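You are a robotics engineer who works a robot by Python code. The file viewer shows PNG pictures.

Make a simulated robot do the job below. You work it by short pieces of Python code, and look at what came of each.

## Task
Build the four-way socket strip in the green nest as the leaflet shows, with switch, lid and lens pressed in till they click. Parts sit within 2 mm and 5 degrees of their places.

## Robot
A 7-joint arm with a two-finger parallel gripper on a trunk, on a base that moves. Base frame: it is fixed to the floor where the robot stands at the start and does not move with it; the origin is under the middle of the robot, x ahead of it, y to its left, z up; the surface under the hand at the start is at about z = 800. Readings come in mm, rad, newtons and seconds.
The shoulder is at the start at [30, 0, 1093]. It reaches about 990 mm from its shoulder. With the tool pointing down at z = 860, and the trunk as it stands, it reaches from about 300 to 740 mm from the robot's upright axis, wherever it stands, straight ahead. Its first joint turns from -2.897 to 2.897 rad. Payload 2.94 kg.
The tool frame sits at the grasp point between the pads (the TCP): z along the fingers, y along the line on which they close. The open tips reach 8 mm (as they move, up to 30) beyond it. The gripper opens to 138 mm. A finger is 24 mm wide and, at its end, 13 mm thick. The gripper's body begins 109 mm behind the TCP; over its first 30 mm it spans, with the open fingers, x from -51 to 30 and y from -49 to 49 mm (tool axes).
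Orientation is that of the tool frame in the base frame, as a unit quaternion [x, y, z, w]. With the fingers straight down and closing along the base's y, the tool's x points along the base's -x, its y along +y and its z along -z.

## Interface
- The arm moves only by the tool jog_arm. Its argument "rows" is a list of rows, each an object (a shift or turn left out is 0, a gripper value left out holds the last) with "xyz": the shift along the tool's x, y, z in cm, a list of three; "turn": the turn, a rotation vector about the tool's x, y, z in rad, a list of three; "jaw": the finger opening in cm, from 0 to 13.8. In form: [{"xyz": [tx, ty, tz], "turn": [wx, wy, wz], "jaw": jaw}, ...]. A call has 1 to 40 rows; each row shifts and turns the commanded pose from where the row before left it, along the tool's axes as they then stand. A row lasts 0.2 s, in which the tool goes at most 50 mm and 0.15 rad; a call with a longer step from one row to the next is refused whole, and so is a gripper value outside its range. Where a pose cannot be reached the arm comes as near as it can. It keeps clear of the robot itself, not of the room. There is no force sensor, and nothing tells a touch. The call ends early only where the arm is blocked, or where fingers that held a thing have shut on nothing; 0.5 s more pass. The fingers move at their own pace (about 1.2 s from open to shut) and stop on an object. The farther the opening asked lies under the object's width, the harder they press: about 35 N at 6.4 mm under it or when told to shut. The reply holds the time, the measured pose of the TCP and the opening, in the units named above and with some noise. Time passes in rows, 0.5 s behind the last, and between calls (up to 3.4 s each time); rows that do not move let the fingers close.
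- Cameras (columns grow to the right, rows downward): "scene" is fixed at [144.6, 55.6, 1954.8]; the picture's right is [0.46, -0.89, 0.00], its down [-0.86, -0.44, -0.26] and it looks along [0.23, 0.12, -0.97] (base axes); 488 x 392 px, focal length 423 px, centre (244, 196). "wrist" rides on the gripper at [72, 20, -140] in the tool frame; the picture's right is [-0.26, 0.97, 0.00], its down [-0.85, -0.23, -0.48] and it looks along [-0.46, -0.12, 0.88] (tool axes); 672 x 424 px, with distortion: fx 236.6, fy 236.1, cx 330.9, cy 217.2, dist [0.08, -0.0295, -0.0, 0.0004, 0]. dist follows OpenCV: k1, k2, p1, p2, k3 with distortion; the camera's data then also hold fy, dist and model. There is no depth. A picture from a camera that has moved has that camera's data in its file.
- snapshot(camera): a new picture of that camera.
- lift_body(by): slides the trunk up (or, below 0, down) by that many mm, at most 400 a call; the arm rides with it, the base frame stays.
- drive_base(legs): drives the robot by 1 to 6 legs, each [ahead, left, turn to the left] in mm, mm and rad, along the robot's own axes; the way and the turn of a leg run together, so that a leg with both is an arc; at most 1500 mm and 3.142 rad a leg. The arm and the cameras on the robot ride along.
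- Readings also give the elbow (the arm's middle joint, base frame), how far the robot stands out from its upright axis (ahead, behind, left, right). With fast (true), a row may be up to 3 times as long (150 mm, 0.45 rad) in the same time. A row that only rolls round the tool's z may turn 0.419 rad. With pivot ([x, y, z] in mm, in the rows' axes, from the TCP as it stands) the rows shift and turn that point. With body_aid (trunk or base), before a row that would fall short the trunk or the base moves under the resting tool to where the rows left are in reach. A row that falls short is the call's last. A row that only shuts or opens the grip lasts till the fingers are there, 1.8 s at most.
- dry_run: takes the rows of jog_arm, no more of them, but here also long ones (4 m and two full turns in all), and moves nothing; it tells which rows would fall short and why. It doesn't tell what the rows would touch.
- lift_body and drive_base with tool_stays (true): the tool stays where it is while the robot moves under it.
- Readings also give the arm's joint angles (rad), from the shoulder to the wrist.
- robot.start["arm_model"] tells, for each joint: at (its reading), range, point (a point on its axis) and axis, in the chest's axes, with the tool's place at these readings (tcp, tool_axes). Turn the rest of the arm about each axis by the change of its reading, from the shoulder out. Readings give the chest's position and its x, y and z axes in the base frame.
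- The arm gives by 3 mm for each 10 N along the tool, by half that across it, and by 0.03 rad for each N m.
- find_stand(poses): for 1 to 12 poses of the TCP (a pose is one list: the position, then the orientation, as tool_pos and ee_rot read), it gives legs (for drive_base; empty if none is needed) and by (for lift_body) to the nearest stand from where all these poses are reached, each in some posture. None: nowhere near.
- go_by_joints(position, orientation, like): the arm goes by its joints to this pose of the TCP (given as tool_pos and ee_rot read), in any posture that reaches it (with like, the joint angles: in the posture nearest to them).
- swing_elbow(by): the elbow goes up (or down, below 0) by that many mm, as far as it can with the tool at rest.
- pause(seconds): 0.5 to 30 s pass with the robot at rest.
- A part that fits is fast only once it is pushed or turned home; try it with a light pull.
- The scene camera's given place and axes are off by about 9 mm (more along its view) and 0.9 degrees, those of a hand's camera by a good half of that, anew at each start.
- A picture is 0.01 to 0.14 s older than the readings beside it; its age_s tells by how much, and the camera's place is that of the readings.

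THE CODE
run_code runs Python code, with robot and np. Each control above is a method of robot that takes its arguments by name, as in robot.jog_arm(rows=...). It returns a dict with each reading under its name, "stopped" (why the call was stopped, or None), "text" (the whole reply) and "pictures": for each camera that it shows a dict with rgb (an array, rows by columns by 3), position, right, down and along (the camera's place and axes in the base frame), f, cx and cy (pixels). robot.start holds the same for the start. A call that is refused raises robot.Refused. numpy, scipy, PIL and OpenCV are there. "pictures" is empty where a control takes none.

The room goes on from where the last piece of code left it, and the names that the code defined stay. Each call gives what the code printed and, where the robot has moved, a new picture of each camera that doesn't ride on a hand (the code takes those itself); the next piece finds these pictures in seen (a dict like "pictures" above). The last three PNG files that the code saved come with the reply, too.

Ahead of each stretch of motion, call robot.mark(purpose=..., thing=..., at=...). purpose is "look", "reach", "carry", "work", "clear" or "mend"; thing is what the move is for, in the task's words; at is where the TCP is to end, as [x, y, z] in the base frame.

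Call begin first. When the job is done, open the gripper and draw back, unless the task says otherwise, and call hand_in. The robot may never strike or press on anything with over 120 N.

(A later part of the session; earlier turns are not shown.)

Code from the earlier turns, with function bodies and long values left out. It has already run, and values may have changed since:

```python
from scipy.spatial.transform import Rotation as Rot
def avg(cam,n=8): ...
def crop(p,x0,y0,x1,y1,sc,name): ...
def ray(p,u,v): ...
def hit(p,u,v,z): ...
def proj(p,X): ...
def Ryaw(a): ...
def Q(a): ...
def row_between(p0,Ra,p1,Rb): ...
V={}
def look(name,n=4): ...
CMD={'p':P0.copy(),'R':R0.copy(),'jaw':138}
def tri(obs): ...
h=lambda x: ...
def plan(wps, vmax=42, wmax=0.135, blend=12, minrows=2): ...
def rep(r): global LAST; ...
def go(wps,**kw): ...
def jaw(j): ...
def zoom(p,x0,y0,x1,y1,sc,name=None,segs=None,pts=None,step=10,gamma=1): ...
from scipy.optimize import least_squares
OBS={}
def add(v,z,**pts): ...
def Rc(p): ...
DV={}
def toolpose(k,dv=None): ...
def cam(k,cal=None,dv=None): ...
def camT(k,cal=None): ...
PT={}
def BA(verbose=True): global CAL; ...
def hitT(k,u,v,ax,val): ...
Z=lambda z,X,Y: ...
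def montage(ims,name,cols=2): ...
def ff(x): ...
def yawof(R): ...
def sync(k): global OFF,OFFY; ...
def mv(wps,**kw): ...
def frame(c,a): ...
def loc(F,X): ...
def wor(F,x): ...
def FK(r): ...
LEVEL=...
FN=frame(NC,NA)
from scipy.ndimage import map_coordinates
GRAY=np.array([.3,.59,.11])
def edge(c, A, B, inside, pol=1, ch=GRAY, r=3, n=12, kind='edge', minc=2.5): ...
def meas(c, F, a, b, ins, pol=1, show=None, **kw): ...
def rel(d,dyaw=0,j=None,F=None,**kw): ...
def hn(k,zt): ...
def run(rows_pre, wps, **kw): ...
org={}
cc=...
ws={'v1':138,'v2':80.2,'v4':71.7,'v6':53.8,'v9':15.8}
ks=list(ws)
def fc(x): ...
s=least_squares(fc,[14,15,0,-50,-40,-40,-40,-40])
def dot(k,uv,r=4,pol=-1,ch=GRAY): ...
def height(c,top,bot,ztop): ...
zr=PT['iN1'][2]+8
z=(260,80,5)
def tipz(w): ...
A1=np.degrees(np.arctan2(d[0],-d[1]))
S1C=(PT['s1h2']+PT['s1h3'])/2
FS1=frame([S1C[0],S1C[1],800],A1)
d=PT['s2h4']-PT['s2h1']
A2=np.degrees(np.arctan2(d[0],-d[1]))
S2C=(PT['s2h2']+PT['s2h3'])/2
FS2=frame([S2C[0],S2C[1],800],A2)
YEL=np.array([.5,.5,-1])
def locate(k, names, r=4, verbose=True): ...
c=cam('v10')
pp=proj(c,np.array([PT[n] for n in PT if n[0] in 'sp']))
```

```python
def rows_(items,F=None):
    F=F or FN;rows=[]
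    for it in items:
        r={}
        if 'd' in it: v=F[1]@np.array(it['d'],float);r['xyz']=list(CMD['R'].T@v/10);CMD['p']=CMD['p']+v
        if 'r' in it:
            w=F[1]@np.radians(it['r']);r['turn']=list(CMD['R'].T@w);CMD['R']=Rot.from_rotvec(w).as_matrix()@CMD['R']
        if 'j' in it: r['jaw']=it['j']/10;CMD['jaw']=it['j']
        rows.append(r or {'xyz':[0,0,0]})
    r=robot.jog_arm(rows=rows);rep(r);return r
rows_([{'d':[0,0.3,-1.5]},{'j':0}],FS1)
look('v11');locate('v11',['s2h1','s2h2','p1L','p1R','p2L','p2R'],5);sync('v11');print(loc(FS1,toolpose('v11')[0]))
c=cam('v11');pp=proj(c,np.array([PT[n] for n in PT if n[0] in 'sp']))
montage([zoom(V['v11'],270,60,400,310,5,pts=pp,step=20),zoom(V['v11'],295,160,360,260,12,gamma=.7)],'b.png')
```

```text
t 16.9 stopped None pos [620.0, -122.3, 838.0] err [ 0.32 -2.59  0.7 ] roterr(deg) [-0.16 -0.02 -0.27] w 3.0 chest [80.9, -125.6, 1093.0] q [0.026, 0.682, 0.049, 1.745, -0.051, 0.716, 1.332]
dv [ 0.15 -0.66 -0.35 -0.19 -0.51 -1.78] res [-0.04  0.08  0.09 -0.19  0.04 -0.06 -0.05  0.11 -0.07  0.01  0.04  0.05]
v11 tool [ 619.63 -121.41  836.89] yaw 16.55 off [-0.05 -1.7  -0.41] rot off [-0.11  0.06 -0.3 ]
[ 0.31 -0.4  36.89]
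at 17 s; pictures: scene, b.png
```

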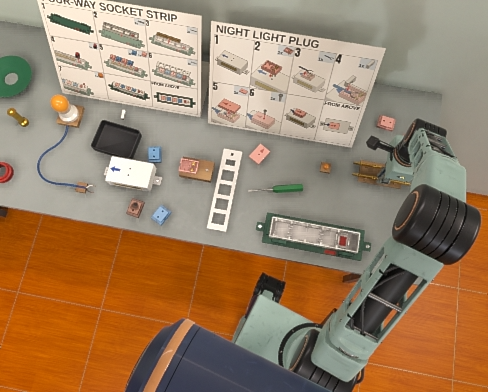

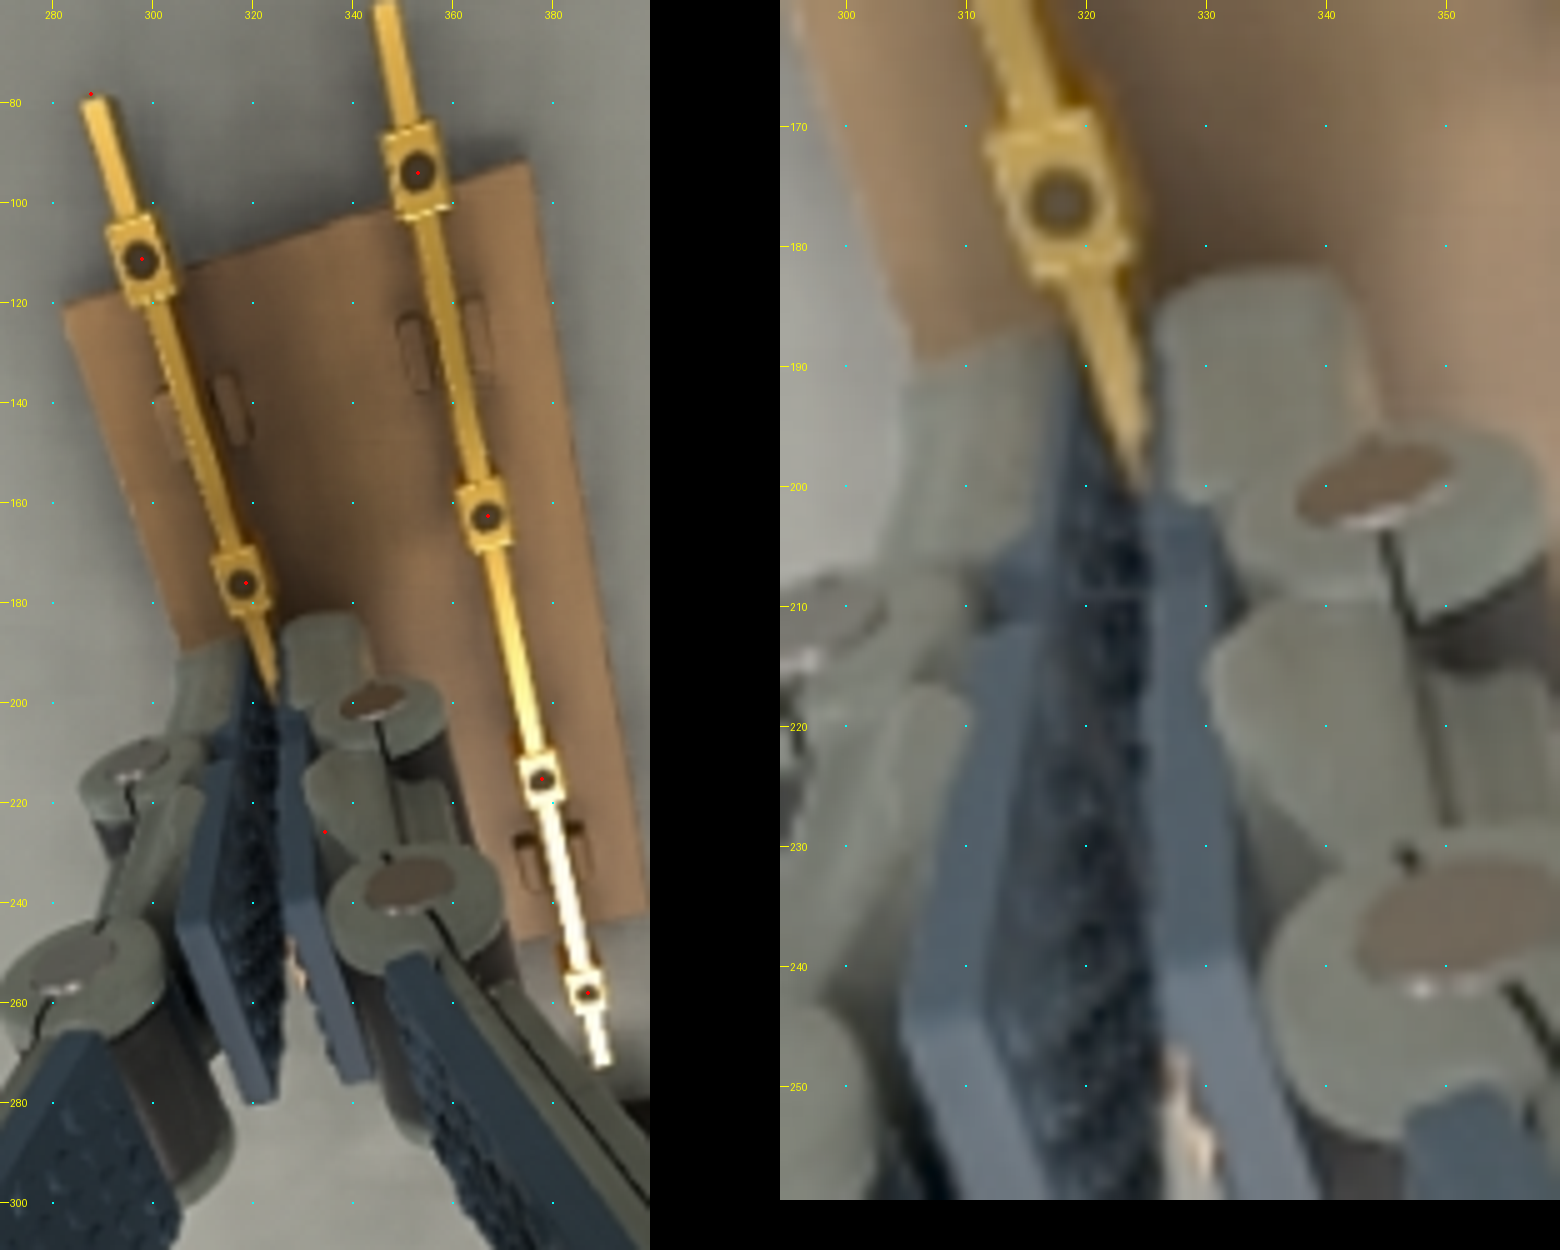

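```python
NC=np.mean([PT[n] for n in ['eLf','eLn','eRf','eRn']],0);d=PT['bR']-PT['bL'];NA=np.degrees(np.arctan2(d[0],-d[1]));print(loc(FN,NC),loc(FN,(PT['bR']+PT['bL'])/2),NA)
T=wor(FN,[-23,-9.5,60])
robot.mark(purpose='carry',thing='first brass contact strip',at=[float(T[0]),float(T[1]),856.])
p=CMD['p'].copy()
go([([p[0],p[1],878],None,None),([T[0],T[1],880],NA+.2,None),(T,NA+.2,None)],vmax=32,blend=9)
look('v12');sync('v12')
zoom(V['v12'],200,0,470,345,4,'a.png',step=20)
```

```text
[ 0.    0.41 15.08] [-0.25 -0.05  3.89] 16.65037879468326
t 19.8 stopped None pos [374.3, -3.8, 859.5] err [ 1.02 -0.01 -0.5 ] roterr(deg) [-0.16 -0.02 -0.27] w 3.0 chest [81.1, -125.5, 1092.4] q [-0.305, 0.227, 0.134, 2.489, -0.075, 0.431, 1.787]
v12 tool [374.79  -5.97 859.4 ] yaw 16.53 off [ 1.5  -2.19 -0.6 ] rot off [-0.15  0.06 -0.32]
at 20 s; pictures: scene, a.png
```

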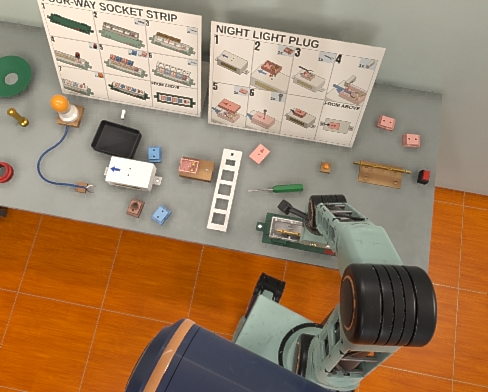

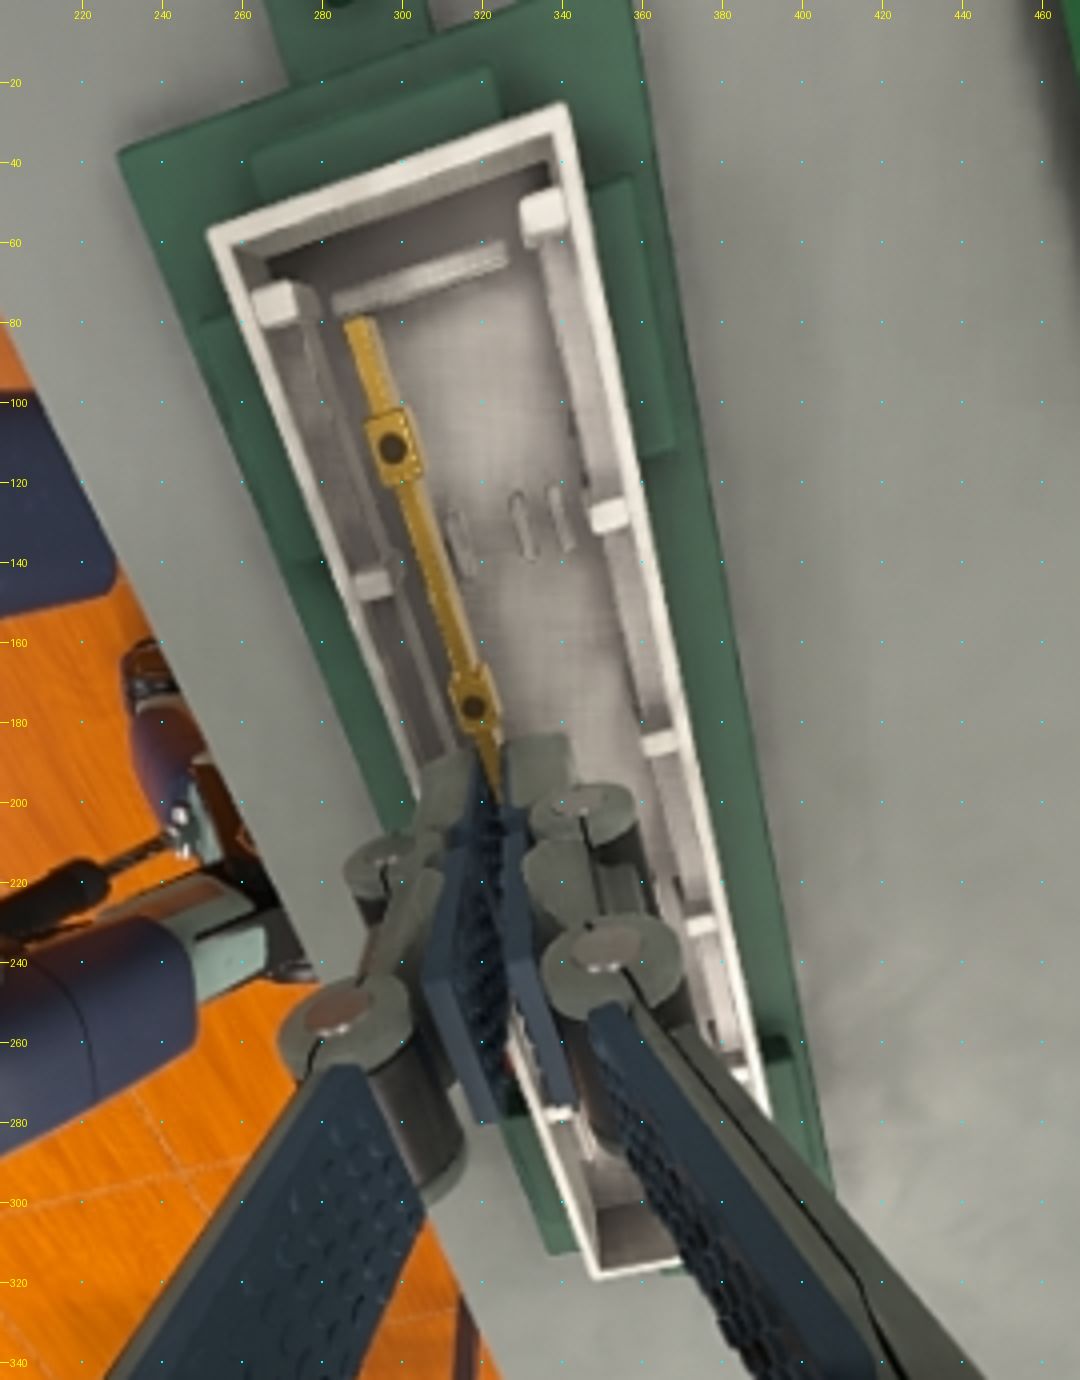

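```python
HD=dict(hl=117.7,hw=27.,t0=-107.,zr=27.,rt=2.,b=0.,zt=28.,pitch=42.)
def hsegs(D,ribs=True):
    hl,hw,zt=D['hl'],D['hw'],D['zt'];S=[]
    for s in(-1,1):
        S.append(([-hl+2,s*hw,zt],[hl-2,s*hw,zt],[0,-s,0],60))
        S.append(([s*hl,-hw+3,zt],[s*hl,hw-3,zt],[-s,0,0],16))
        if ribs:
          for i in range(5):
            for e in(-1,1):
                t=D['t0']+D['pitch']*i+e*D['rt'];S.append(([t,s*20,D['zr']],[t,s*22,D['zr']],[-e,0,0],2))
    return S
def collect(k,F,segs,r=3,white=150):
    c=cam(k);O=[];g=c['rgb'].astype(float).min(2)
    for i,(a,b,ins,n) in enumerate(segs):
        for uv,nr,fr,gg in edge(c,wor(F,a),wor(F,b),F[1]@np.array(ins,float),1,r=r,n=n,minc=8):
            q=uv+1.4*nr
            if map_coordinates(g,[[q[1]],[q[0]]],order=1)[0]>white:O.append((i,fr,*uv,*nr))
    return np.array(O)
def eres(c,F,segs,O,b=0):
    A=np.array([s[0] for s in segs],float)[O[:,0].astype(int)];B=np.array([s[1] for s in segs],float)[O[:,0].astype(int)]
    return np.sum((proj(c,wor(F,A+(B-A)*O[:,1:2]))-O[:,2:4])*O[:,4:6],1)-b
PRI=np.array([1.5,1.5,1.,1.2,1.2,4])
ks=['v8','v12','v9'];keys=['hl','hw','t0','zr','rt','b','zt']
for it in range(3):
    Os=[collect(k,FN,hsegs(HD),r=(4,2,1.5)[it]) for k in ks]
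    def f(x):
        D=dict(HD);D.update(zip(keys,x));r=[]
        for i,k in enumerate(ks):
            dv=x[len(keys)+6*i:][:6];r+=[eres(cam(k,None,dv),FN,hsegs(D),Os[i],D['b'])/.2,dv/PRI]
        return np.r_[np.concatenate(r),(D['rt']-2)/.3,D['b']/.2]
    s=least_squares(f,np.r_[[HD[q] for q in keys],np.concatenate([DV.get(k,np.zeros(6)) for k in ks])],loss='cauchy',f_scale=1.5)
    HD.update(zip(keys,map(float,s.x)))
    for i,k in enumerate(ks):DV[k]=s.x[len(keys)+6*i:][:6]
print(HD,[len(o) for o in Os],np.median(np.abs(s.fun))*.2)
for k in ks:print(k,DV[k],loc(FN,toolpose(k)[0]));sync(k)
c=cam('v12')
zoom(c,220,10,420,330,4.5,'a.png',pts=Os[1][:,2:4],step=20)
```

```text
{'hl': 117.25827452072478, 'hw': 26.828345618788116, 't0': -106.52813953985246, 'zr': 28.902917593340895, 'rt': 2.359308929263587, 'b': -0.14276792743777741, 'zt': 30.5809377938483, 'pitch': 42.0} [170, 135, 45] 0.054930202127990095
v8 [-0.25 -2.43  0.27 -1.19 -0.63  1.68] [ 1.07  0.08 42.11]
v8 tool [389.37 -24.1  842.11] yaw 16.69 off [ 0.45 -1.58 -0.89] rot off [-0.18  0.01 -0.08]
v12 [-0.66  0.24  0.54  0.92 -0.41  0.93] [-20.89  -9.25  59.94]
v12 tool [374.13  -5.74 859.94] yaw 16.58 off [ 0.85 -1.95 -0.06] rot off [-0.1   0.03 -0.27]
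v9 [-4.25  0.56 -1.23  0.35 -0.57  2.41] [160.41 188.98  54.87]
v9 tool [ 616.06 -122.52  854.87] yaw 16.80 off [-3.68 -1.57 -3.13] rot off [-0.14  0.08  0.1 ]
at 20 s; pictures: a.png
```

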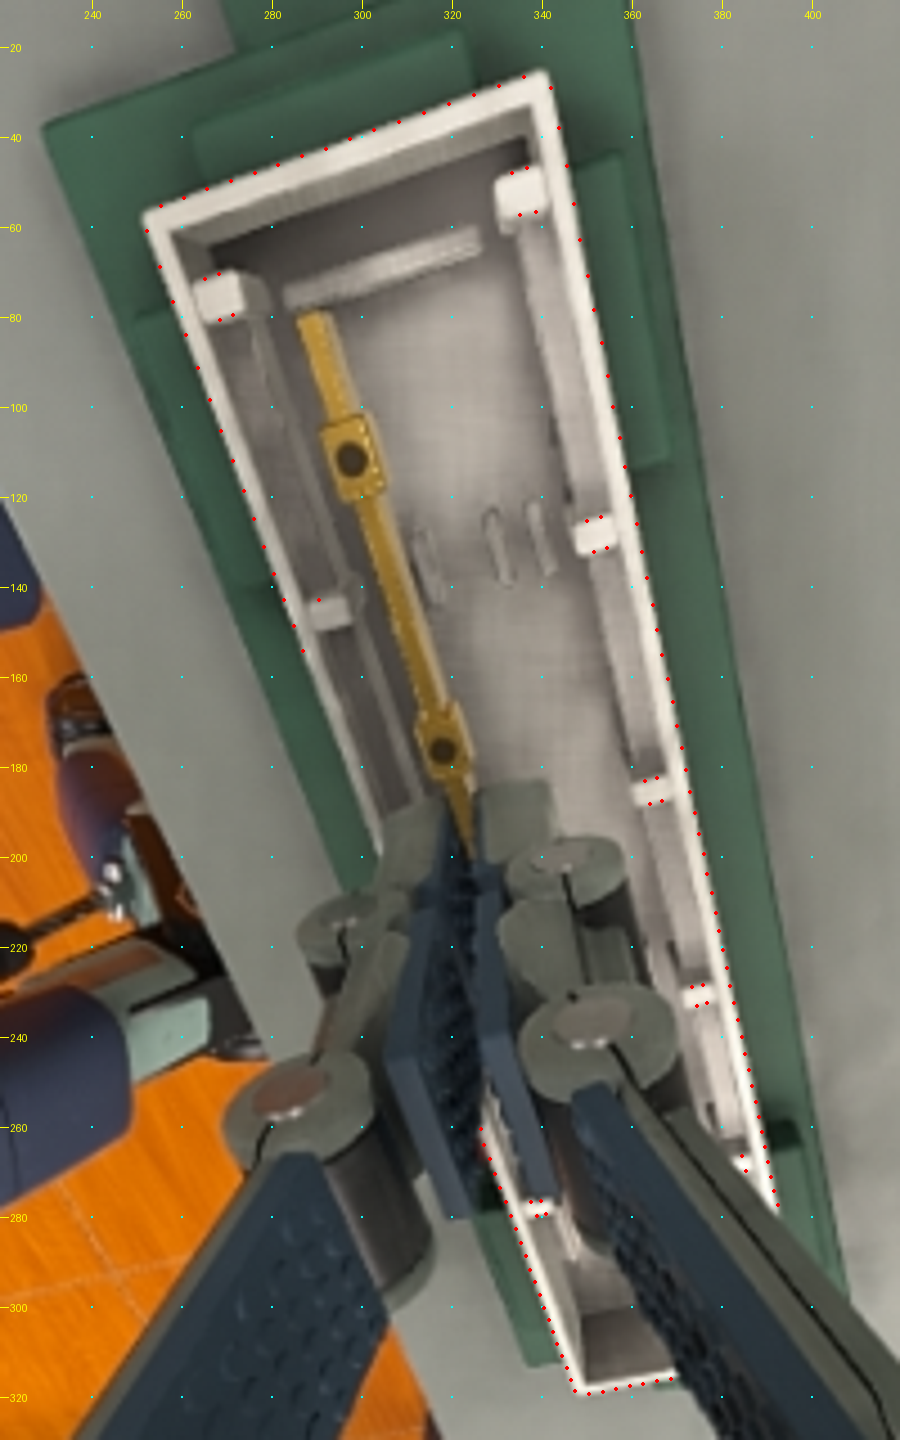

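```python
DV['v9']=np.array([-0.03,0.92,0.62,0.32,-0.29,-1.48])
def lochouse(k,F=None,ribs=True,white=150,v=True):
    F=F or FN;DV.setdefault(k,np.zeros(6));segs=hsegs(HD,ribs)
    for r in (5,3,1.5):
        O=collect(k,F,segs,r,white)
        s=least_squares(lambda d:np.r_[eres(cam(k,None,d),F,segs,O,HD['b'])/.2,d/PRI],DV[k],loss='soft_l1' if r>2 else 'cauchy',f_scale=1.5);DV[k]=s.x
    pt,Rt=toolpose(k);e=np.degrees(F[1].T@Rot.from_matrix(Rt@Ryaw(yawof(F[1])).T).as_rotvec())
    if v:print(k,'n',len(O),'med %.2f'%(np.median(np.abs(s.fun[:-6]))*.2),'dv',s.x,'tool(t,n,z)',loc(F,pt),'rot',e,'off',F[1].T@(pt-V[k]['cmd'][0]))
    return O
lochouse('v12');lochouse('v8')
def stripmeas(k,zb,uvs):
    c=cam(k);pt,Rt=toolpose(k);P=[]
    for uv in uvs:
        q=dot(k,uv,4.6,ch=np.array([.5,.5,0]));X=hitT(k,*q,2,zb);P.append(loc(FN,pt+Rt@X));print(k,'px',q,'tool',X,'housing',P[-1])
    FT=(np.zeros(3),np.array([[-1.,0,0],[0,1,0],[0,0,1]]));ct=camT(k)
    for t0,t1 in [(-78,-70),(-56,-44),(-40,-29)]:
        a=meas(ct,FT,[t0,-1.5,zb+1.1],[t1,-1.5,zb+1.1],[0,1,0],ch=YEL,r=2.5);b=meas(ct,FT,[t0,1.5,zb+13.1],[t1,1.5,zb+13.1],[0,-1,0],ch=YEL,r=2.5);print('  tool frame: near top edge %.2f far bottom edge %.2f'%(a,b))
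    print('  end',meas(ct,FT,[-80,-.6,zb+1.1],[-80,.6,zb+1.1],[1,0,0],ch=YEL,n=3))
    return P
stripmeas('v11',20.75,[(297.5,111.5),(317.7,176)]);P=stripmeas('v12',20.75,[(297.5,111.5),(317.7,176)]);print(np.linalg.norm(P[1]-P[0]))
for k in ['v8','v12']:
    c=cam(k);zz=HD['zt']-19.3
    for h_ in (4,5,6):
      print(k,h_,'forks',[round(meas(c,FN,[t-3,n,zz+h_],[t+3,n,zz+h_],[0,1,0],kind='ridge',r=2,n=5,minc=1),2) for t in(-64.5,19.5) for n in(-13,-6,6,13)])
    for h_ in (0,8):
      print('  left stop',h_,meas(c,FN,[-103,-5,zz+h_],[-103,10,zz+h_],[-1,0,0],r=2,minc=.5),meas(c,FN,[-106.5,-5,zz+h_],[-106.5,10,zz+h_],[1,0,0],r=2))
c=cam('v8');print('right stop foot',meas(c,FN,[58,-10,zz],[58,10,zz],[-1,0,0],r=2),'top',meas(c,FN,[58,-10,zz+8],[58,10,zz+8],[1,0,0],r=2))
zoom(V['v12'],265,55,355,200,9,'a.png',gamma=1.3)
```

```text
v12 n 135 med 0.06 dv [-0.66  0.23  0.53  0.91 -0.44  0.87] tool(t,n,z) [-20.88  -9.25  59.93] rot [-0.06 -0.09 -0.1 ] off [ 2.12  0.25 -0.07]
v8 n 170 med 0.05 dv [-0.24 -2.43  0.26 -1.24 -0.47  1.73] tool(t,n,z) [ 1.07  0.08 42.11] rot [-0.07 -0.17  0.02] off [ 1.64 -0.02 -0.89]
v11 px [297.76 111.76] tool [63.19  0.01 20.75] housing [ 97.21 192.84  16.03]
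v11 px [317.99 176.5 ] tool [21.15 -0.18 20.75] housing [139.25 192.56  16.1 ]
  tool frame: near top edge -1.38 far bottom edge 0.03
  tool frame: near top edge -1.57 far bottom edge -0.01
  tool frame: near top edge -1.64 far bottom edge 0.06
  end -80.28439823200245
v12 px [297.64 111.81] tool [63.18 -0.07 20.75] housing [-84.03  -9.24  39.08]
v12 px [317.94 176.5 ] tool [21.16 -0.21 20.75] housing [-42.02  -9.45  39.15]
  tool frame: near top edge -1.44 far bottom edge 0.12
  tool frame: near top edge -1.63 far bottom edge 0.48
  tool frame: near top edge -1.64 far bottom edge 0.60
  end -80.23691354046484
42.01729424205488
v8 4 forks [np.float64(-13.26), np.float64(-6.44), np.float64(5.88), np.float64(12.75), np.float64(-13.41), np.float64(-6.49), np.float64(5.76), np.float64(12.76)]
v8 5 forks [np.float64(-13.19), np.float64(-6.31), np.float64(5.94), np.float64(12.82), np.float64(-13.24), np.float64(-6.32), np.float64(5.84), np.float64(12.84)]
v8 6 forks [np.float64(-13.06), np.float64(-6.25), np.float64(6.06), np.float64(12.88), np.float64(-13.0), np.float64(-6.16), np.float64(5.92), np.float64(12.92)]
  left stop 0 -103.08358115318885 nan
  left stop 8 -103.07845728164801 -105.87002269841342
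v12 4 forks [np.float64(-13.52), np.float64(-6.73), np.float64(5.86), np.float64(12.64), np.float64(-12.82), np.float64(-6.0), nan, np.float64(13.96)]
v12 5 forks [np.float64(-13.37), np.float64(-6.59), np.float64(5.93), np.float64(12.64), np.float64(-12.73), np.float64(-6.72), nan, np.float64(13.88)]
v12 6 forks [np.float64(-13.22), np.float64(-6.51), np.float64(5.93), np.float64(12.72), np.float64(-12.46), np.float64(-5.01), np.float64(7.06), np.float64(13.87)]
  left stop 0 -103.38007233646724 -106.68610647989621
  left stop 8 -102.94802688336884 -106.04293912316706
right stop foot 57.457005217143234 top 56.93566341738159
at 20 s; pictures: a.png
```

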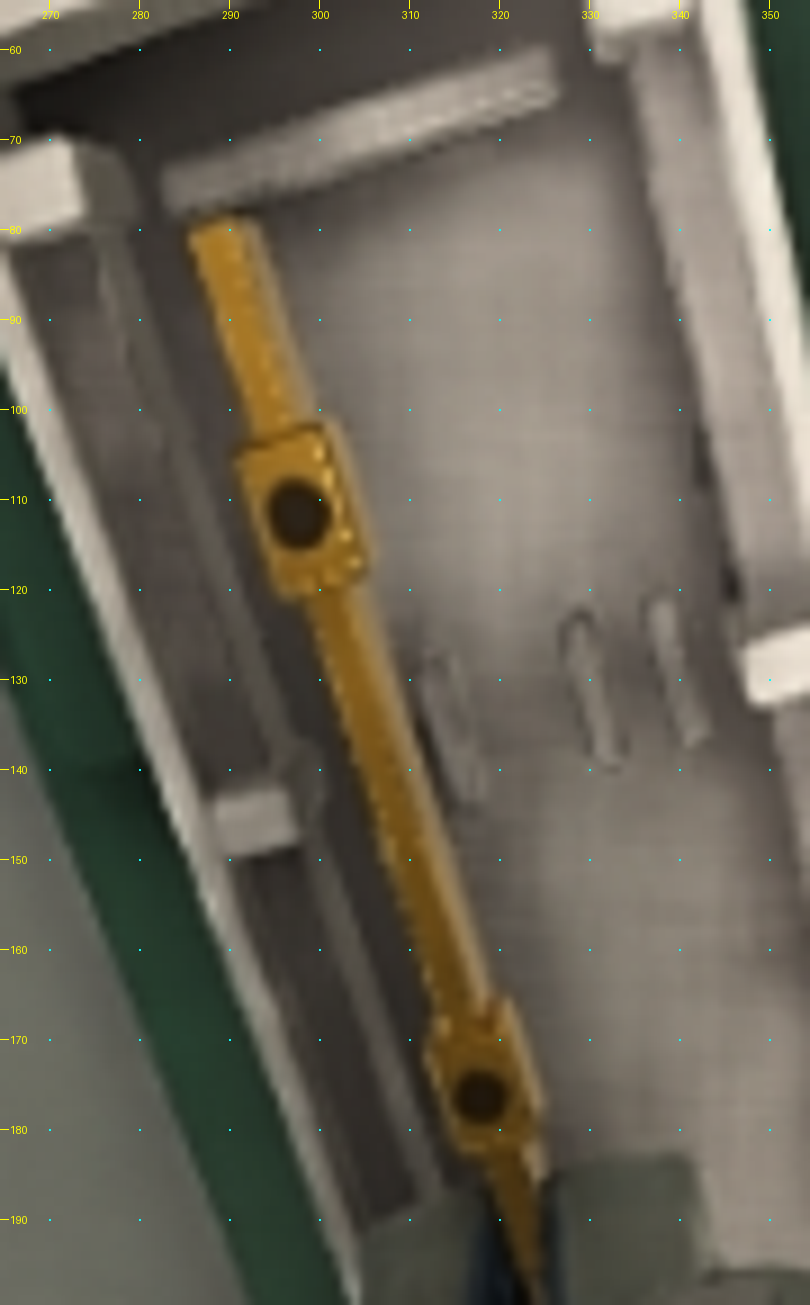

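```python
rows_([{'d':[-1.0,0,-1.0],'r':[0,0,.15]},{'d':[-.7,0,-.7],'r':[0,0,.1]}])
look('v13');lochouse('v13');P=stripmeas('v13',20.75,[(297.5,111.5),(317.7,176)])
```

```text
t 20.5 stopped None pos [375.5, -1.6, 858.0] err [ 2.71  0.56 -0.3 ] roterr(deg) [-0.16 -0.02 -0.11] w 3.0 chest [80.9, -125.5, 1092.4] q [-0.312, 0.234, 0.136, 2.485, -0.08, 0.428, 1.791]
v13 n 140 med 0.06 dv [-0.77 -1.71 -1.55  1.24 -0.11  0.44] tool(t,n,z) [-22.88  -8.68  57.65] rot [ 0.   -0.09  0.4 ] off [ 1.82  0.82 -0.65]
v13 px [297.65 111.82] tool [63.18 -0.06 20.75] housing [-86.02  -9.19  36.81]
v13 px [317.98 176.49] tool [21.16 -0.18 20.75] housing [-44.01  -9.02  36.87]
  tool frame: near top edge -1.44 far bottom edge 0.14
  tool frame: near top edge -1.63 far bottom edge 0.38
  tool frame: near top edge -1.63 far bottom edge 0.57
  end -80.23704268446659
at 21 s; pictures: scene
```

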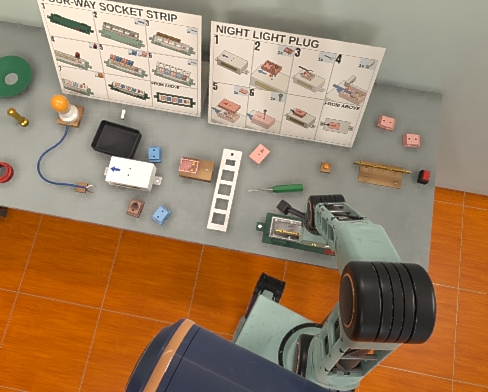

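```python
rows_([{'d':[0.15,-0.65,0.1],'r':[0,0,-.08]}])
look('v14');lochouse('v14');P=stripmeas('v14',20.75,[(297.5,111.5),(317.7,176)])
```

```text
t 20.9 stopped None pos [374.3, -1.5, 858.6] err [2.09 0.99 0.2 ] roterr(deg) [-0.16 -0.02 -0.03] w 3.0 chest [80.9, -125.6, 1092.4] q [-0.312, 0.232, 0.136, 2.489, -0.079, 0.426, 1.789]
v14 n 139 med 0.06 dv [ 0.49 -1.6  -1.03 -0.09 -0.2   0.33] tool(t,n,z) [-23.15  -8.85  57.52] rot [-0.12 -0.09  0.4 ] off [ 1.4   1.3  -0.88]
v14 px [297.65 111.82] tool [63.18 -0.06 20.75] housing [-86.29  -9.39  36.67]
v14 px [317.98 176.49] tool [21.16 -0.18 20.75] housing [-44.28  -9.22  36.74]
  tool frame: near top edge -1.44 far bottom edge 0.14
  tool frame: near top edge -1.63 far bottom edge 0.38
  tool frame: near top edge -1.63 far bottom edge 0.64
  end -80.23704268446659
at 21 s; pictures: scene
```

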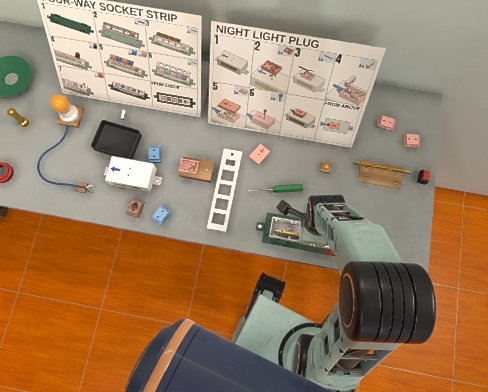

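```python
rows_([{'d':[0.6,-0.45,0.2],'r':[0,0,-.15]}])
look('v15');lochouse('v15');P=stripmeas('v15',20.75,[(297.5,111.5),(317.7,176)])
```

```text
t 21.3 stopped None pos [373.3, -4.2, 858.2] err [ 1.34 -1.01 -0.4 ] roterr(deg) [-0.16 -0.02  0.12] w 3.0 chest [80.9, -125.6, 1092.5] q [-0.311, 0.23, 0.136, 2.492, -0.079, 0.424, 1.787]
v15 n 139 med 0.06 dv [ 1.2  -1.44 -0.81  0.05 -0.38 -1.59] tool(t,n,z) [-23.04  -9.16  57.61] rot [-0.08 -0.07  0.27] off [ 0.91  1.44 -0.99]
v15 px [297.65 111.82] tool [63.17 -0.07 20.75] housing [-86.18  -9.55  36.79]
v15 px [317.98 176.5 ] tool [21.16 -0.18 20.75] housing [-44.17  -9.47  36.84]
  tool frame: near top edge -1.44 far bottom edge 0.15
  tool frame: near top edge -1.63 far bottom edge 0.35
  tool frame: near top edge -1.63 far bottom edge 0.60
  end -80.23704268446659
at 21 s; pictures: scene
```

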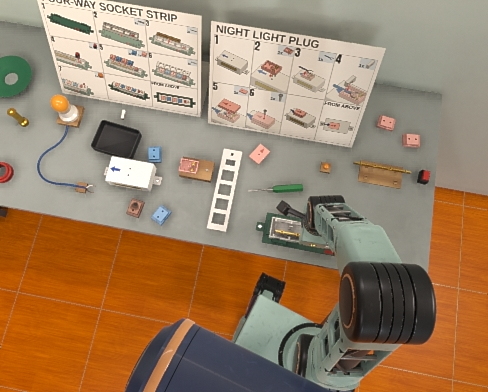

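```python
rows_([{'d':[1.0,0,0]}])
look('v16');lochouse('v16');P=stripmeas('v16',20.75,[(297.5,111.5),(317.7,176)])
```

```text
t 21.7 stopped None pos [374.2, -5.1, 858.1] err [ 1.96 -0.95 -0.5 ] roterr(deg) [-0.25  0.04  0.12] w 3.0 chest [80.9, -125.6, 1092.4] q [-0.307, 0.23, 0.136, 2.491, -0.077, 0.426, 1.782]
v16 n 132 med 0.06 dv [-0.08  0.12 -2.44  0.13 -0.43 -2.39] tool(t,n,z) [-22.54  -9.57  57.76] rot [-0.   -0.07  0.26] off [ 0.41  1.03 -0.84]
v16 px [297.66 111.82] tool [63.18 -0.06 20.75] housing [-85.69  -9.92  36.93]
v16 px [317.98 176.49] tool [21.16 -0.18 20.75] housing [-43.67  -9.84  36.98]
  tool frame: near top edge -1.44 far bottom edge 0.14
  tool frame: near top edge -1.57 far bottom edge 0.31
  tool frame: near top edge -1.64 far bottom edge 0.56
  end -80.18966948869024
at 22 s; pictures: scene
```

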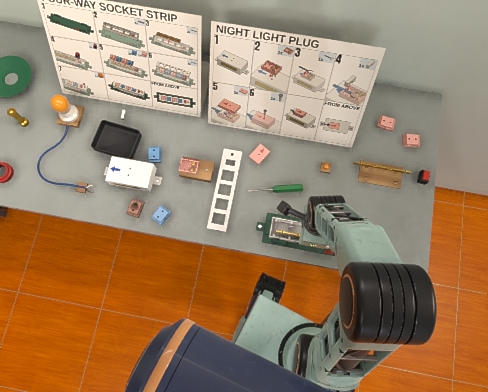

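```python
robot.mark(purpose='clear',thing='first brass contact strip',at=[float(x) for x in CMD['p']])
rows_([{'j':7}])
look('v17');lochouse('v17')
zs=HD['zt']-19.3+12
zoom(cam('v17'),240,20,400,220,6.5,'a.png',pts=proj(cam('v17'),wor(FN,[[-85.6,-9.5,zs+1.1],[-43.6,-9.5,zs+1.1],[-102.3,-9.5,zs]])),step=20)
```

```text
t 22.7 stopped None pos [374.1, -4.4, 858.7] err [ 1.86 -0.25  0.1 ] roterr(deg) [ 0.09 -0.07 -0.04] w 6.7 chest [80.9, -125.6, 1092.4] q [-0.307, 0.227, 0.134, 2.492, -0.075, 0.424, 1.784]
v17 n 143 med 0.05 dv [-0.06 -0.   -0.58  1.56 -0.03  0.79] tool(t,n,z) [-22.07  -9.38  58.41] rot [ 0.14 -0.01  0.32] off [ 0.88  1.22 -0.19]
at 23 s; pictures: scene, a.png
```

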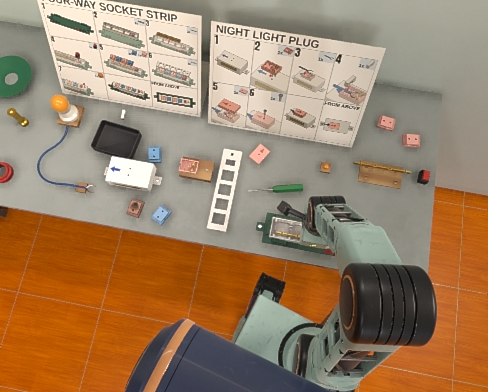

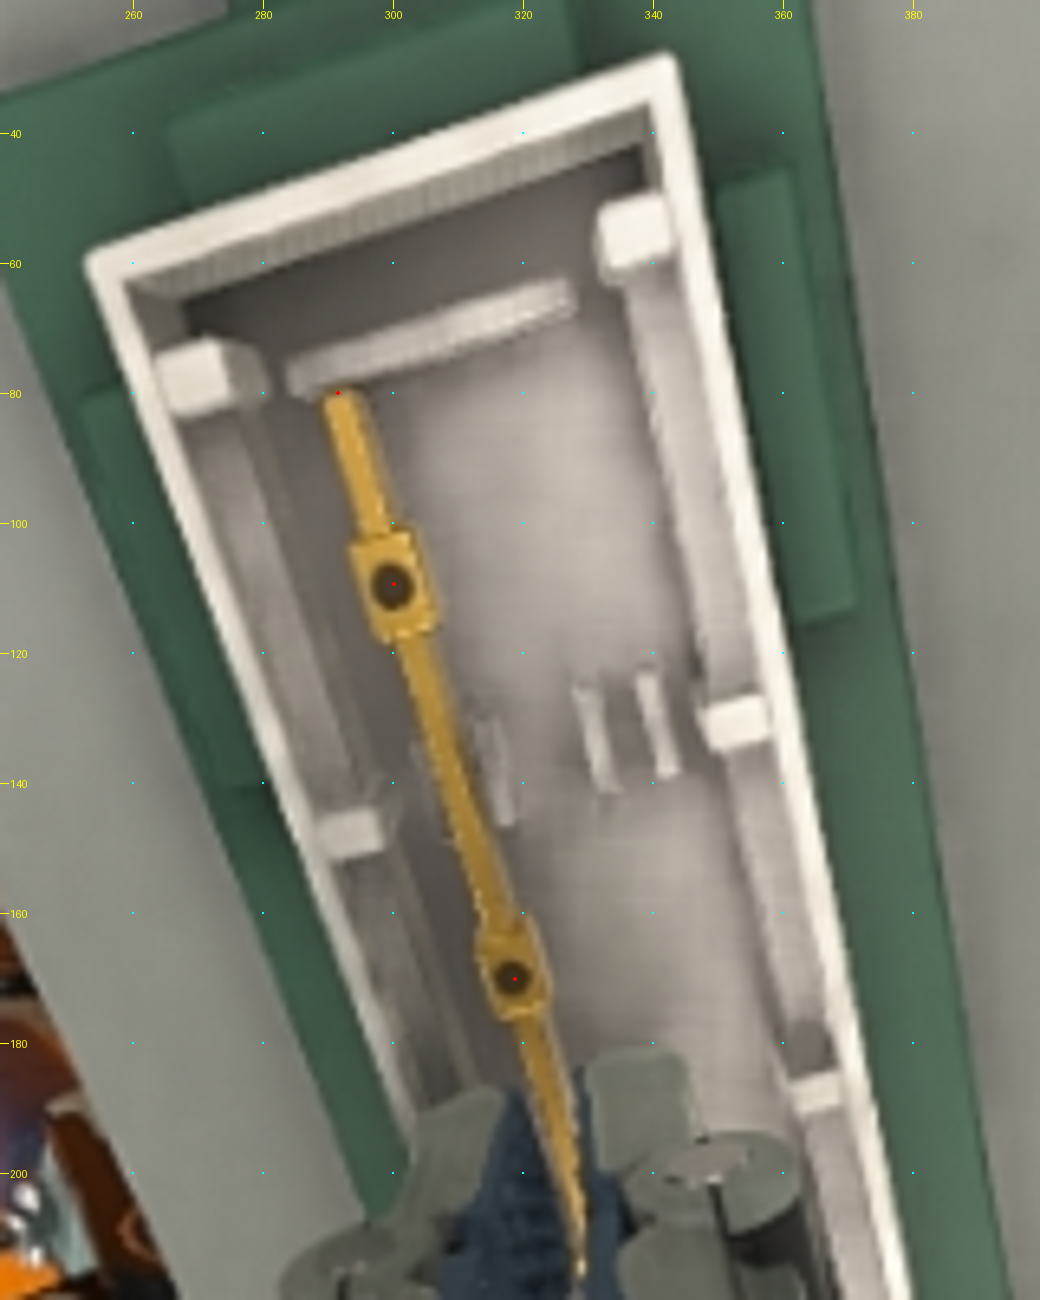

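```python
robot.mark(purpose='reach',thing='second brass contact strip',at=[float(S2C[0]),float(S2C[1]),837.5])
p=CMD['p'].copy();T=np.array([S2C[0]-.3,S2C[1]+1.5,838.2])
go([([p[0],p[1],878],None,7),([T[0],T[1],876],A2+.25,16),(T,A2+.25,16)],vmax=38,blend=8)
look('v18');locate('v18',['s2h1','s2h2','p1L','p1R','p2L','p2R'],5);sync('v18');print(loc(FS2,toolpose('v18')[0]))
c=cam('v18');pp=proj(c,np.array([PT[n] for n in PT if n[0] in 'p' or n[:3]=='s2h']))
zoom(V['v18'],200,40,600,380,3.5,'b.png',pts=pp,step=20)
```

```text
t 25.5 stopped None pos [653.3, -110.8, 838.3] err [ 1.1  -1.17  0.1 ] roterr(deg) [ 0.09 -0.07 -0.23] w 15.6 chest [80.8, -125.6, 1092.9] q [0.019, 0.75, 0.065, 1.607, -0.063, 0.784, 1.351]
dv [-0.04 -0.79 -0.9  -0.57  0.15  0.22] res [ 0.1   0.05 -0.11 -0.04 -0.01 -0.06 -0.04  0.05 -0.02 -0.01  0.07  0.01]
v18 tool [ 652.99 -111.28  836.45] yaw 16.77 off [ 0.79 -1.65 -1.75] rot off [ 0.01 -0.03 -0.13]
[ 0.28  0.42 36.45]
at 25 s; pictures: scene, b.png
```

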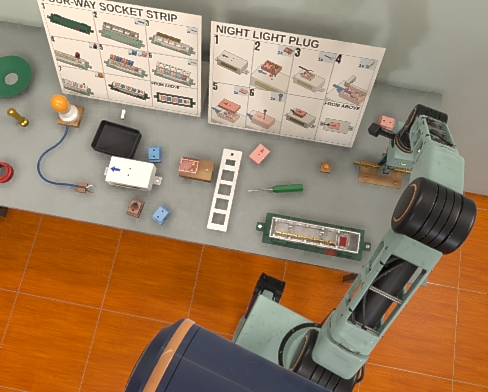

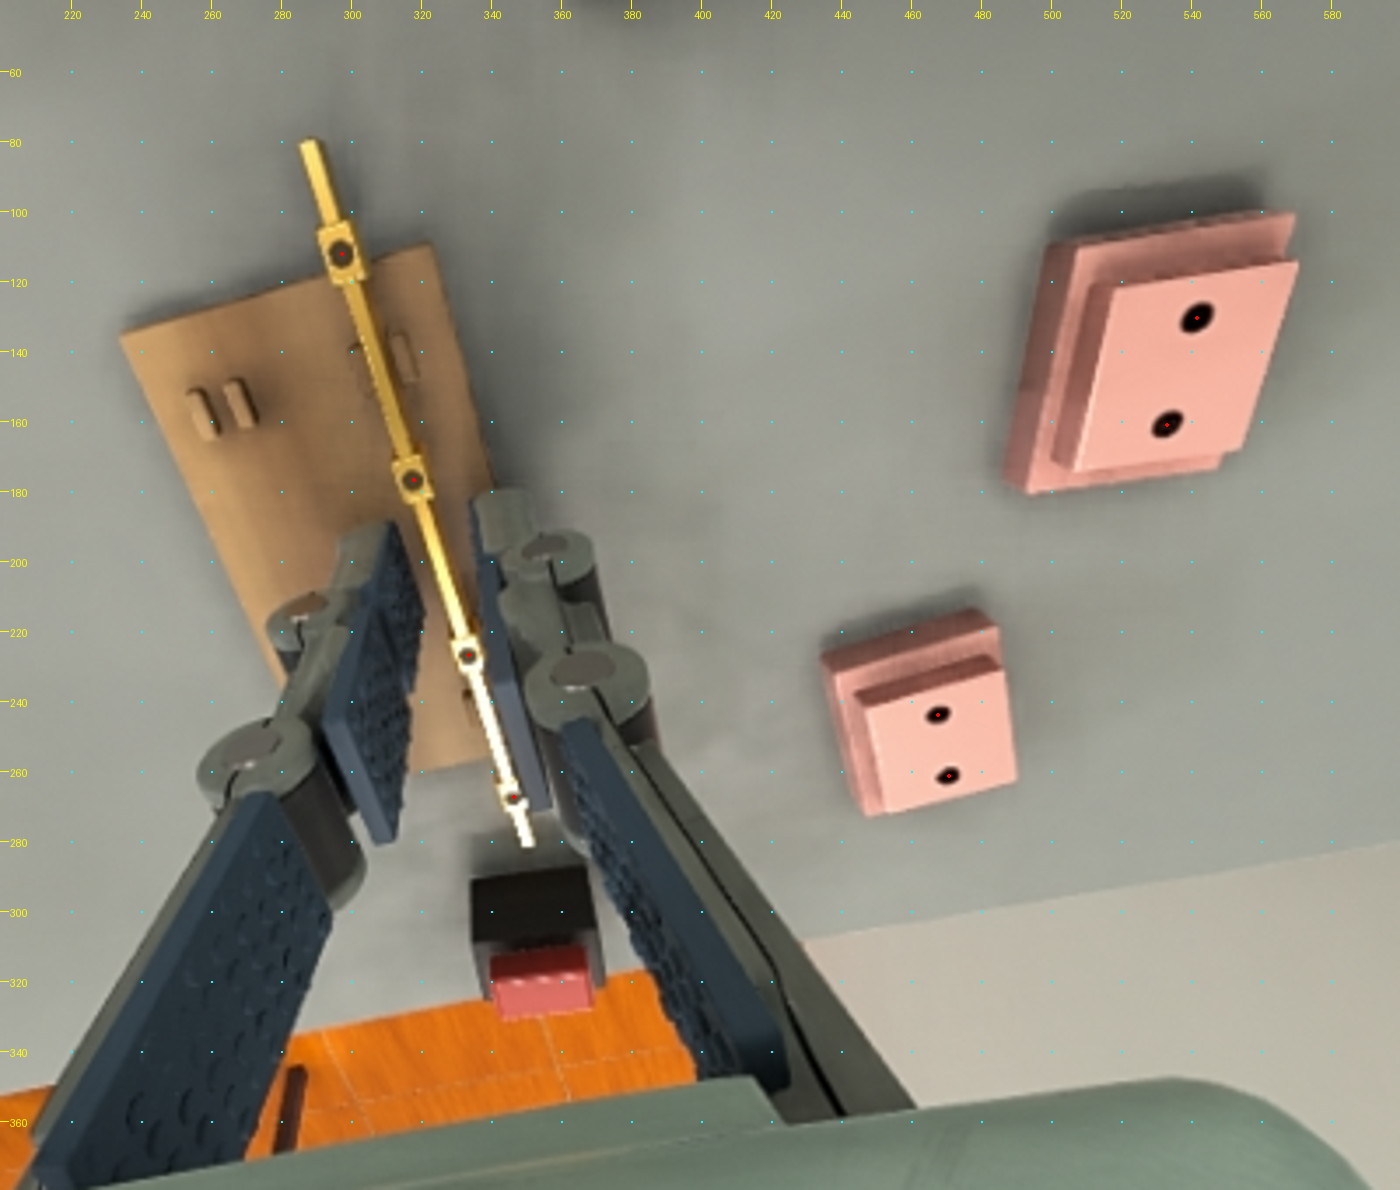

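```python
r=rows_([{'d':[0,-0.3,0.9]},{'j':0}],FS2)
look('v19');locate('v19',['p1L','p1R','p2L','p2R'],5);print(loc(FS2,toolpose('v19')[0]))
assert 2<r['gripper_width']<4
T=wor(FN,[-22.5-1.7,9.5-.2,59.6])
robot.mark(purpose='carry',thing='second brass contact strip',at=[float(T[0]),float(T[1]),858.5])
p=CMD['p'].copy()
go([([p[0],p[1],878],None,None),([T[0],T[1],880],17.05,None),(T,17.05,None)],vmax=32,blend=9)
look('v20');lochouse('v20');P=stripmeas('v20',20.75,[(297.5,111.5),(317.7,176)]);print(np.linalg.norm(P[1]-P[0]))
zoom(V['v20'],200,0,470,345,4,'a.png',step=20)
```

```text
t 26.4 stopped None pos [652.4, -111.0, 837.6] err [ 0.49 -1.28 -1.5 ] roterr(deg) [-0.07 -0.09 -0.23] w 2.7 chest [80.9, -125.6, 1092.9] q [0.019, 0.747, 0.065, 1.613, -0.063, 0.782, 1.351]
dv [ 0.65 -1.23 -0.32  0.31 -0.01 -0.69] res [ 0.04 -0.03 -0.04  0.15 -0.05 -0.08  0.08 -0.03]
[ 0.47 -0.74 37.92]
t 29.7 stopped None pos [391.8, 0.9, 861.1] err [ 0.85 -1.86  1.5 ] roterr(deg) [ 0.09 -0.07 -0.38] w 2.7 chest [80.9, -125.6, 1092.9] q [-0.335, 0.258, 0.099, 2.433, -0.059, 0.452, 1.763]
v20 n 111 med 0.12 dv [-0.72 -0.89 -0.31 -2.04 -0.29  2.23] tool(t,n,z) [-22.65   9.93  60.23] rot [ 0.1  -0.18  0.26] off [1.55 0.63 0.63]
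v20 px [297.76 111.58] tool [63.28  0.04 20.75] housing [-85.87   9.71  39.28]
v20 px [317.97 175.96] tool [21.53 -0.08 20.75] housing [-44.11   9.79  39.41]
  tool frame: near top edge -1.32 far bottom edge 0.20
  tool frame: near top edge -1.40 far bottom edge 0.39
  tool frame: near top edge -1.43 far bottom edge 0.38
  end -80.18966948869024
41.756942724587894
at 30 s; pictures: scene, a.png
```

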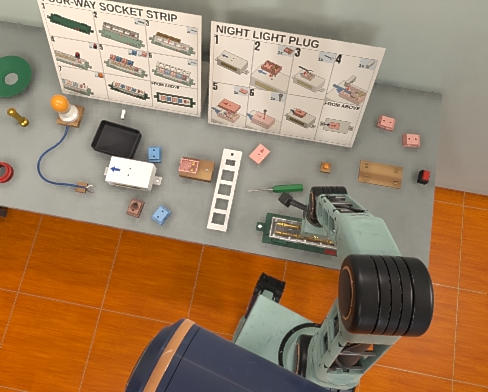

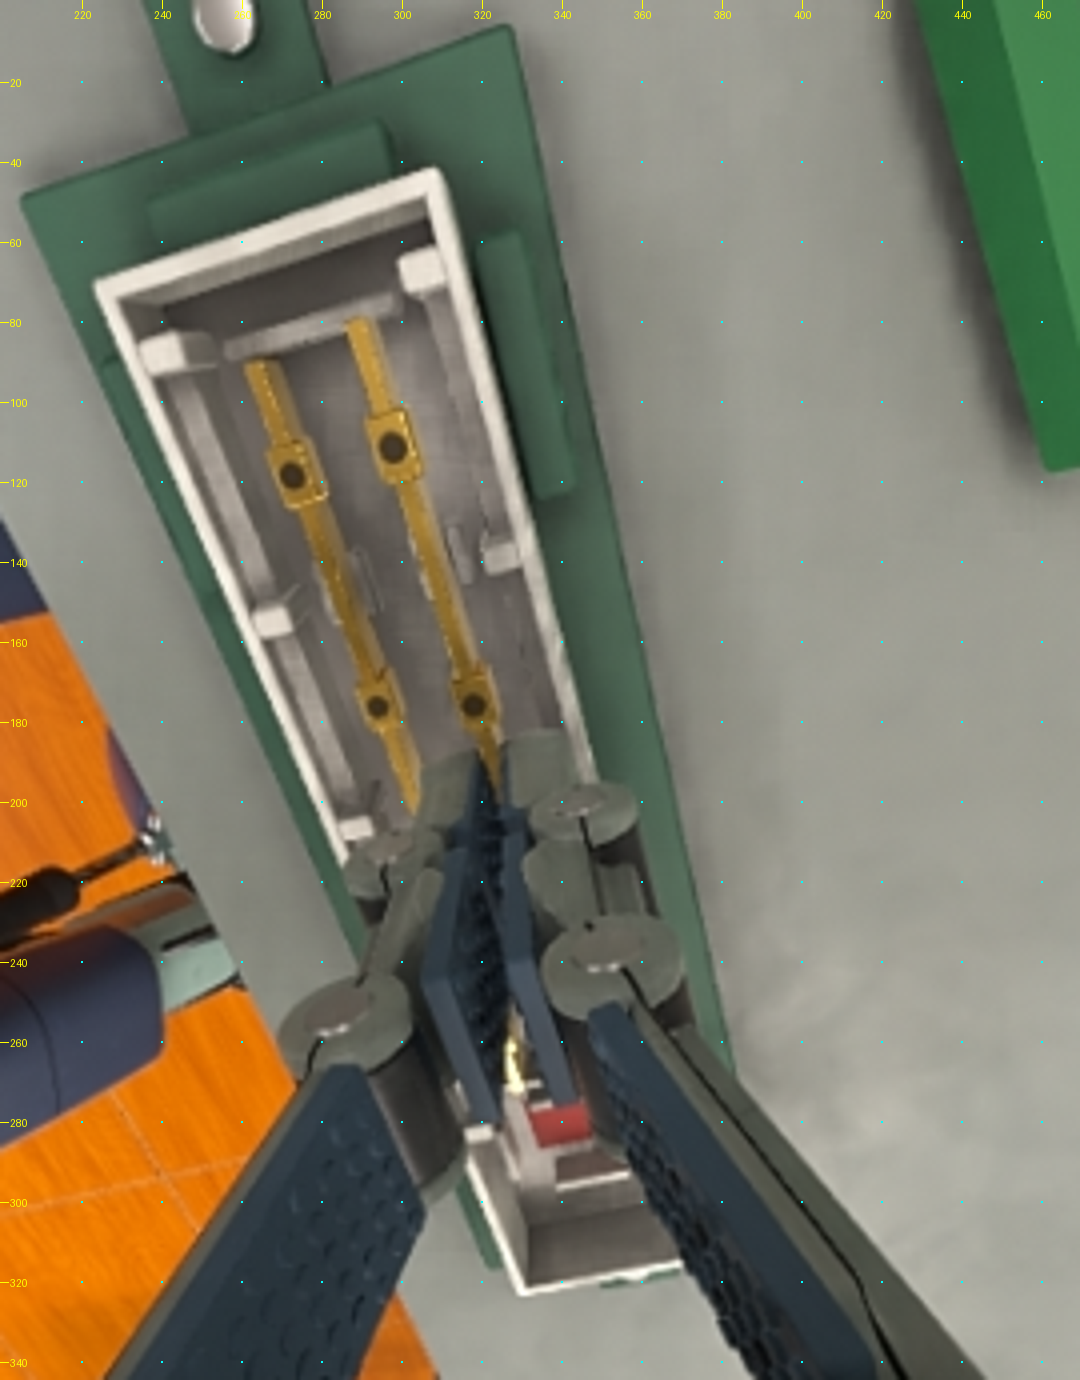

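```python
lochouse('v20',white=110);P=stripmeas('v20',21.7,[(297.5,111.5),(317.7,176)])
for k in ['v17','v20']:
    c=cam(k)
    for t in(-85.6,-43.6):
        q=dot(k,proj(c,wor(FN,[t,-9.5,zs+1.1]))[0],4.3,ch=np.array([.5,.5,0]));print(k,loc(FN,hit(c,*q,800+zs+1.1)))
print(meas(c,FN,[-67,13,zs-7],[-62,13,zs-7],[0,1,0],kind='ridge',r=2,n=5,minc=1))
```

```text
v20 n 118 med 0.12 dv [-0.76 -0.87 -0.39 -2.53 -0.41  2.17] tool(t,n,z) [-22.68   9.89  60.15] rot [ 0.1  -0.21  0.26] off [1.52 0.59 0.55]
v20 px [297.76 111.58] tool [63.24 -0.09 21.7 ] housing [-85.84   9.55  38.22]
v20 px [317.97 175.96] tool [21.23 -0.21 21.7 ] housing [-43.83   9.62  38.37]
  tool frame: near top edge -1.44 far bottom edge 0.10
  tool frame: near top edge -1.56 far bottom edge 0.26
  tool frame: near top edge -1.57 far bottom edge 0.27
  end -80.23853107412846
v17 [-85.36  -9.84  24.38]
v17 [-43.78  -9.83  24.38]
v20 [-85.46 -10.01  24.38]
v20 [-43.99  -9.89  24.38]
12.188827228554624
at 30 s; pictures: none, as the robot has not moved
```

```python
robot.mark(purpose='clear',thing='second brass contact strip',at=[float(x) for x in CMD['p']])
rows_([{'j':7}])
look('v21');lochouse('v21',white=110)
c=cam('v21')
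for n in(-9.5,9.5):
    for t in(-85.6,-43.6):
        q=dot('v21',proj(c,wor(FN,[t,n,zs+1.1]))[0],4.3,ch=np.array([.5,.5,0]));print(loc(FN,hit(c,*q,800+zs+1.1)))
zoom(c,210,20,390,220,6,'a.png',pts=proj(c,wor(FN,[[-85.6,9.5,zs+1.1],[-43.6,9.5,zs+1.1],[-102.3,9.5,zs]])),step=20)
montage([zoom(V['v18'],322,278,384,338,10,gamma=.6),zoom(V['v1'],250,250,285,284,17,gamma=.6,step=5),zoom(V['v0'],212,288,247,322,17,gamma=.6,step=5),zoom(V['v5'],442,290,504,350,10,gamma=.6)],'b.png')
```

```text
t 30.4 stopped None pos [391.5, 0.8, 861.1] err [ 0.55 -1.96  1.5 ] roterr(deg) [-0.07 -0.09 -0.38] w 6.0 chest [80.9, -125.6, 1092.9] q [-0.335, 0.257, 0.098, 2.435, -0.059, 0.45, 1.761]
v21 n 124 med 0.07 dv [-1.77 -1.24 -0.94 -1.36 -0.24  2.08] tool(t,n,z) [-22.58   8.58  59.6 ] rot [ 0.1  -0.14  0.25] off [ 1.62 -0.72  0.  ]
[-85.45  -9.43  24.38]
[-43.92  -9.55  24.38]
[-85.84   9.09  24.38]
[-44.33   9.27  24.38]
at 30 s; pictures: scene, a.png, b.png
```

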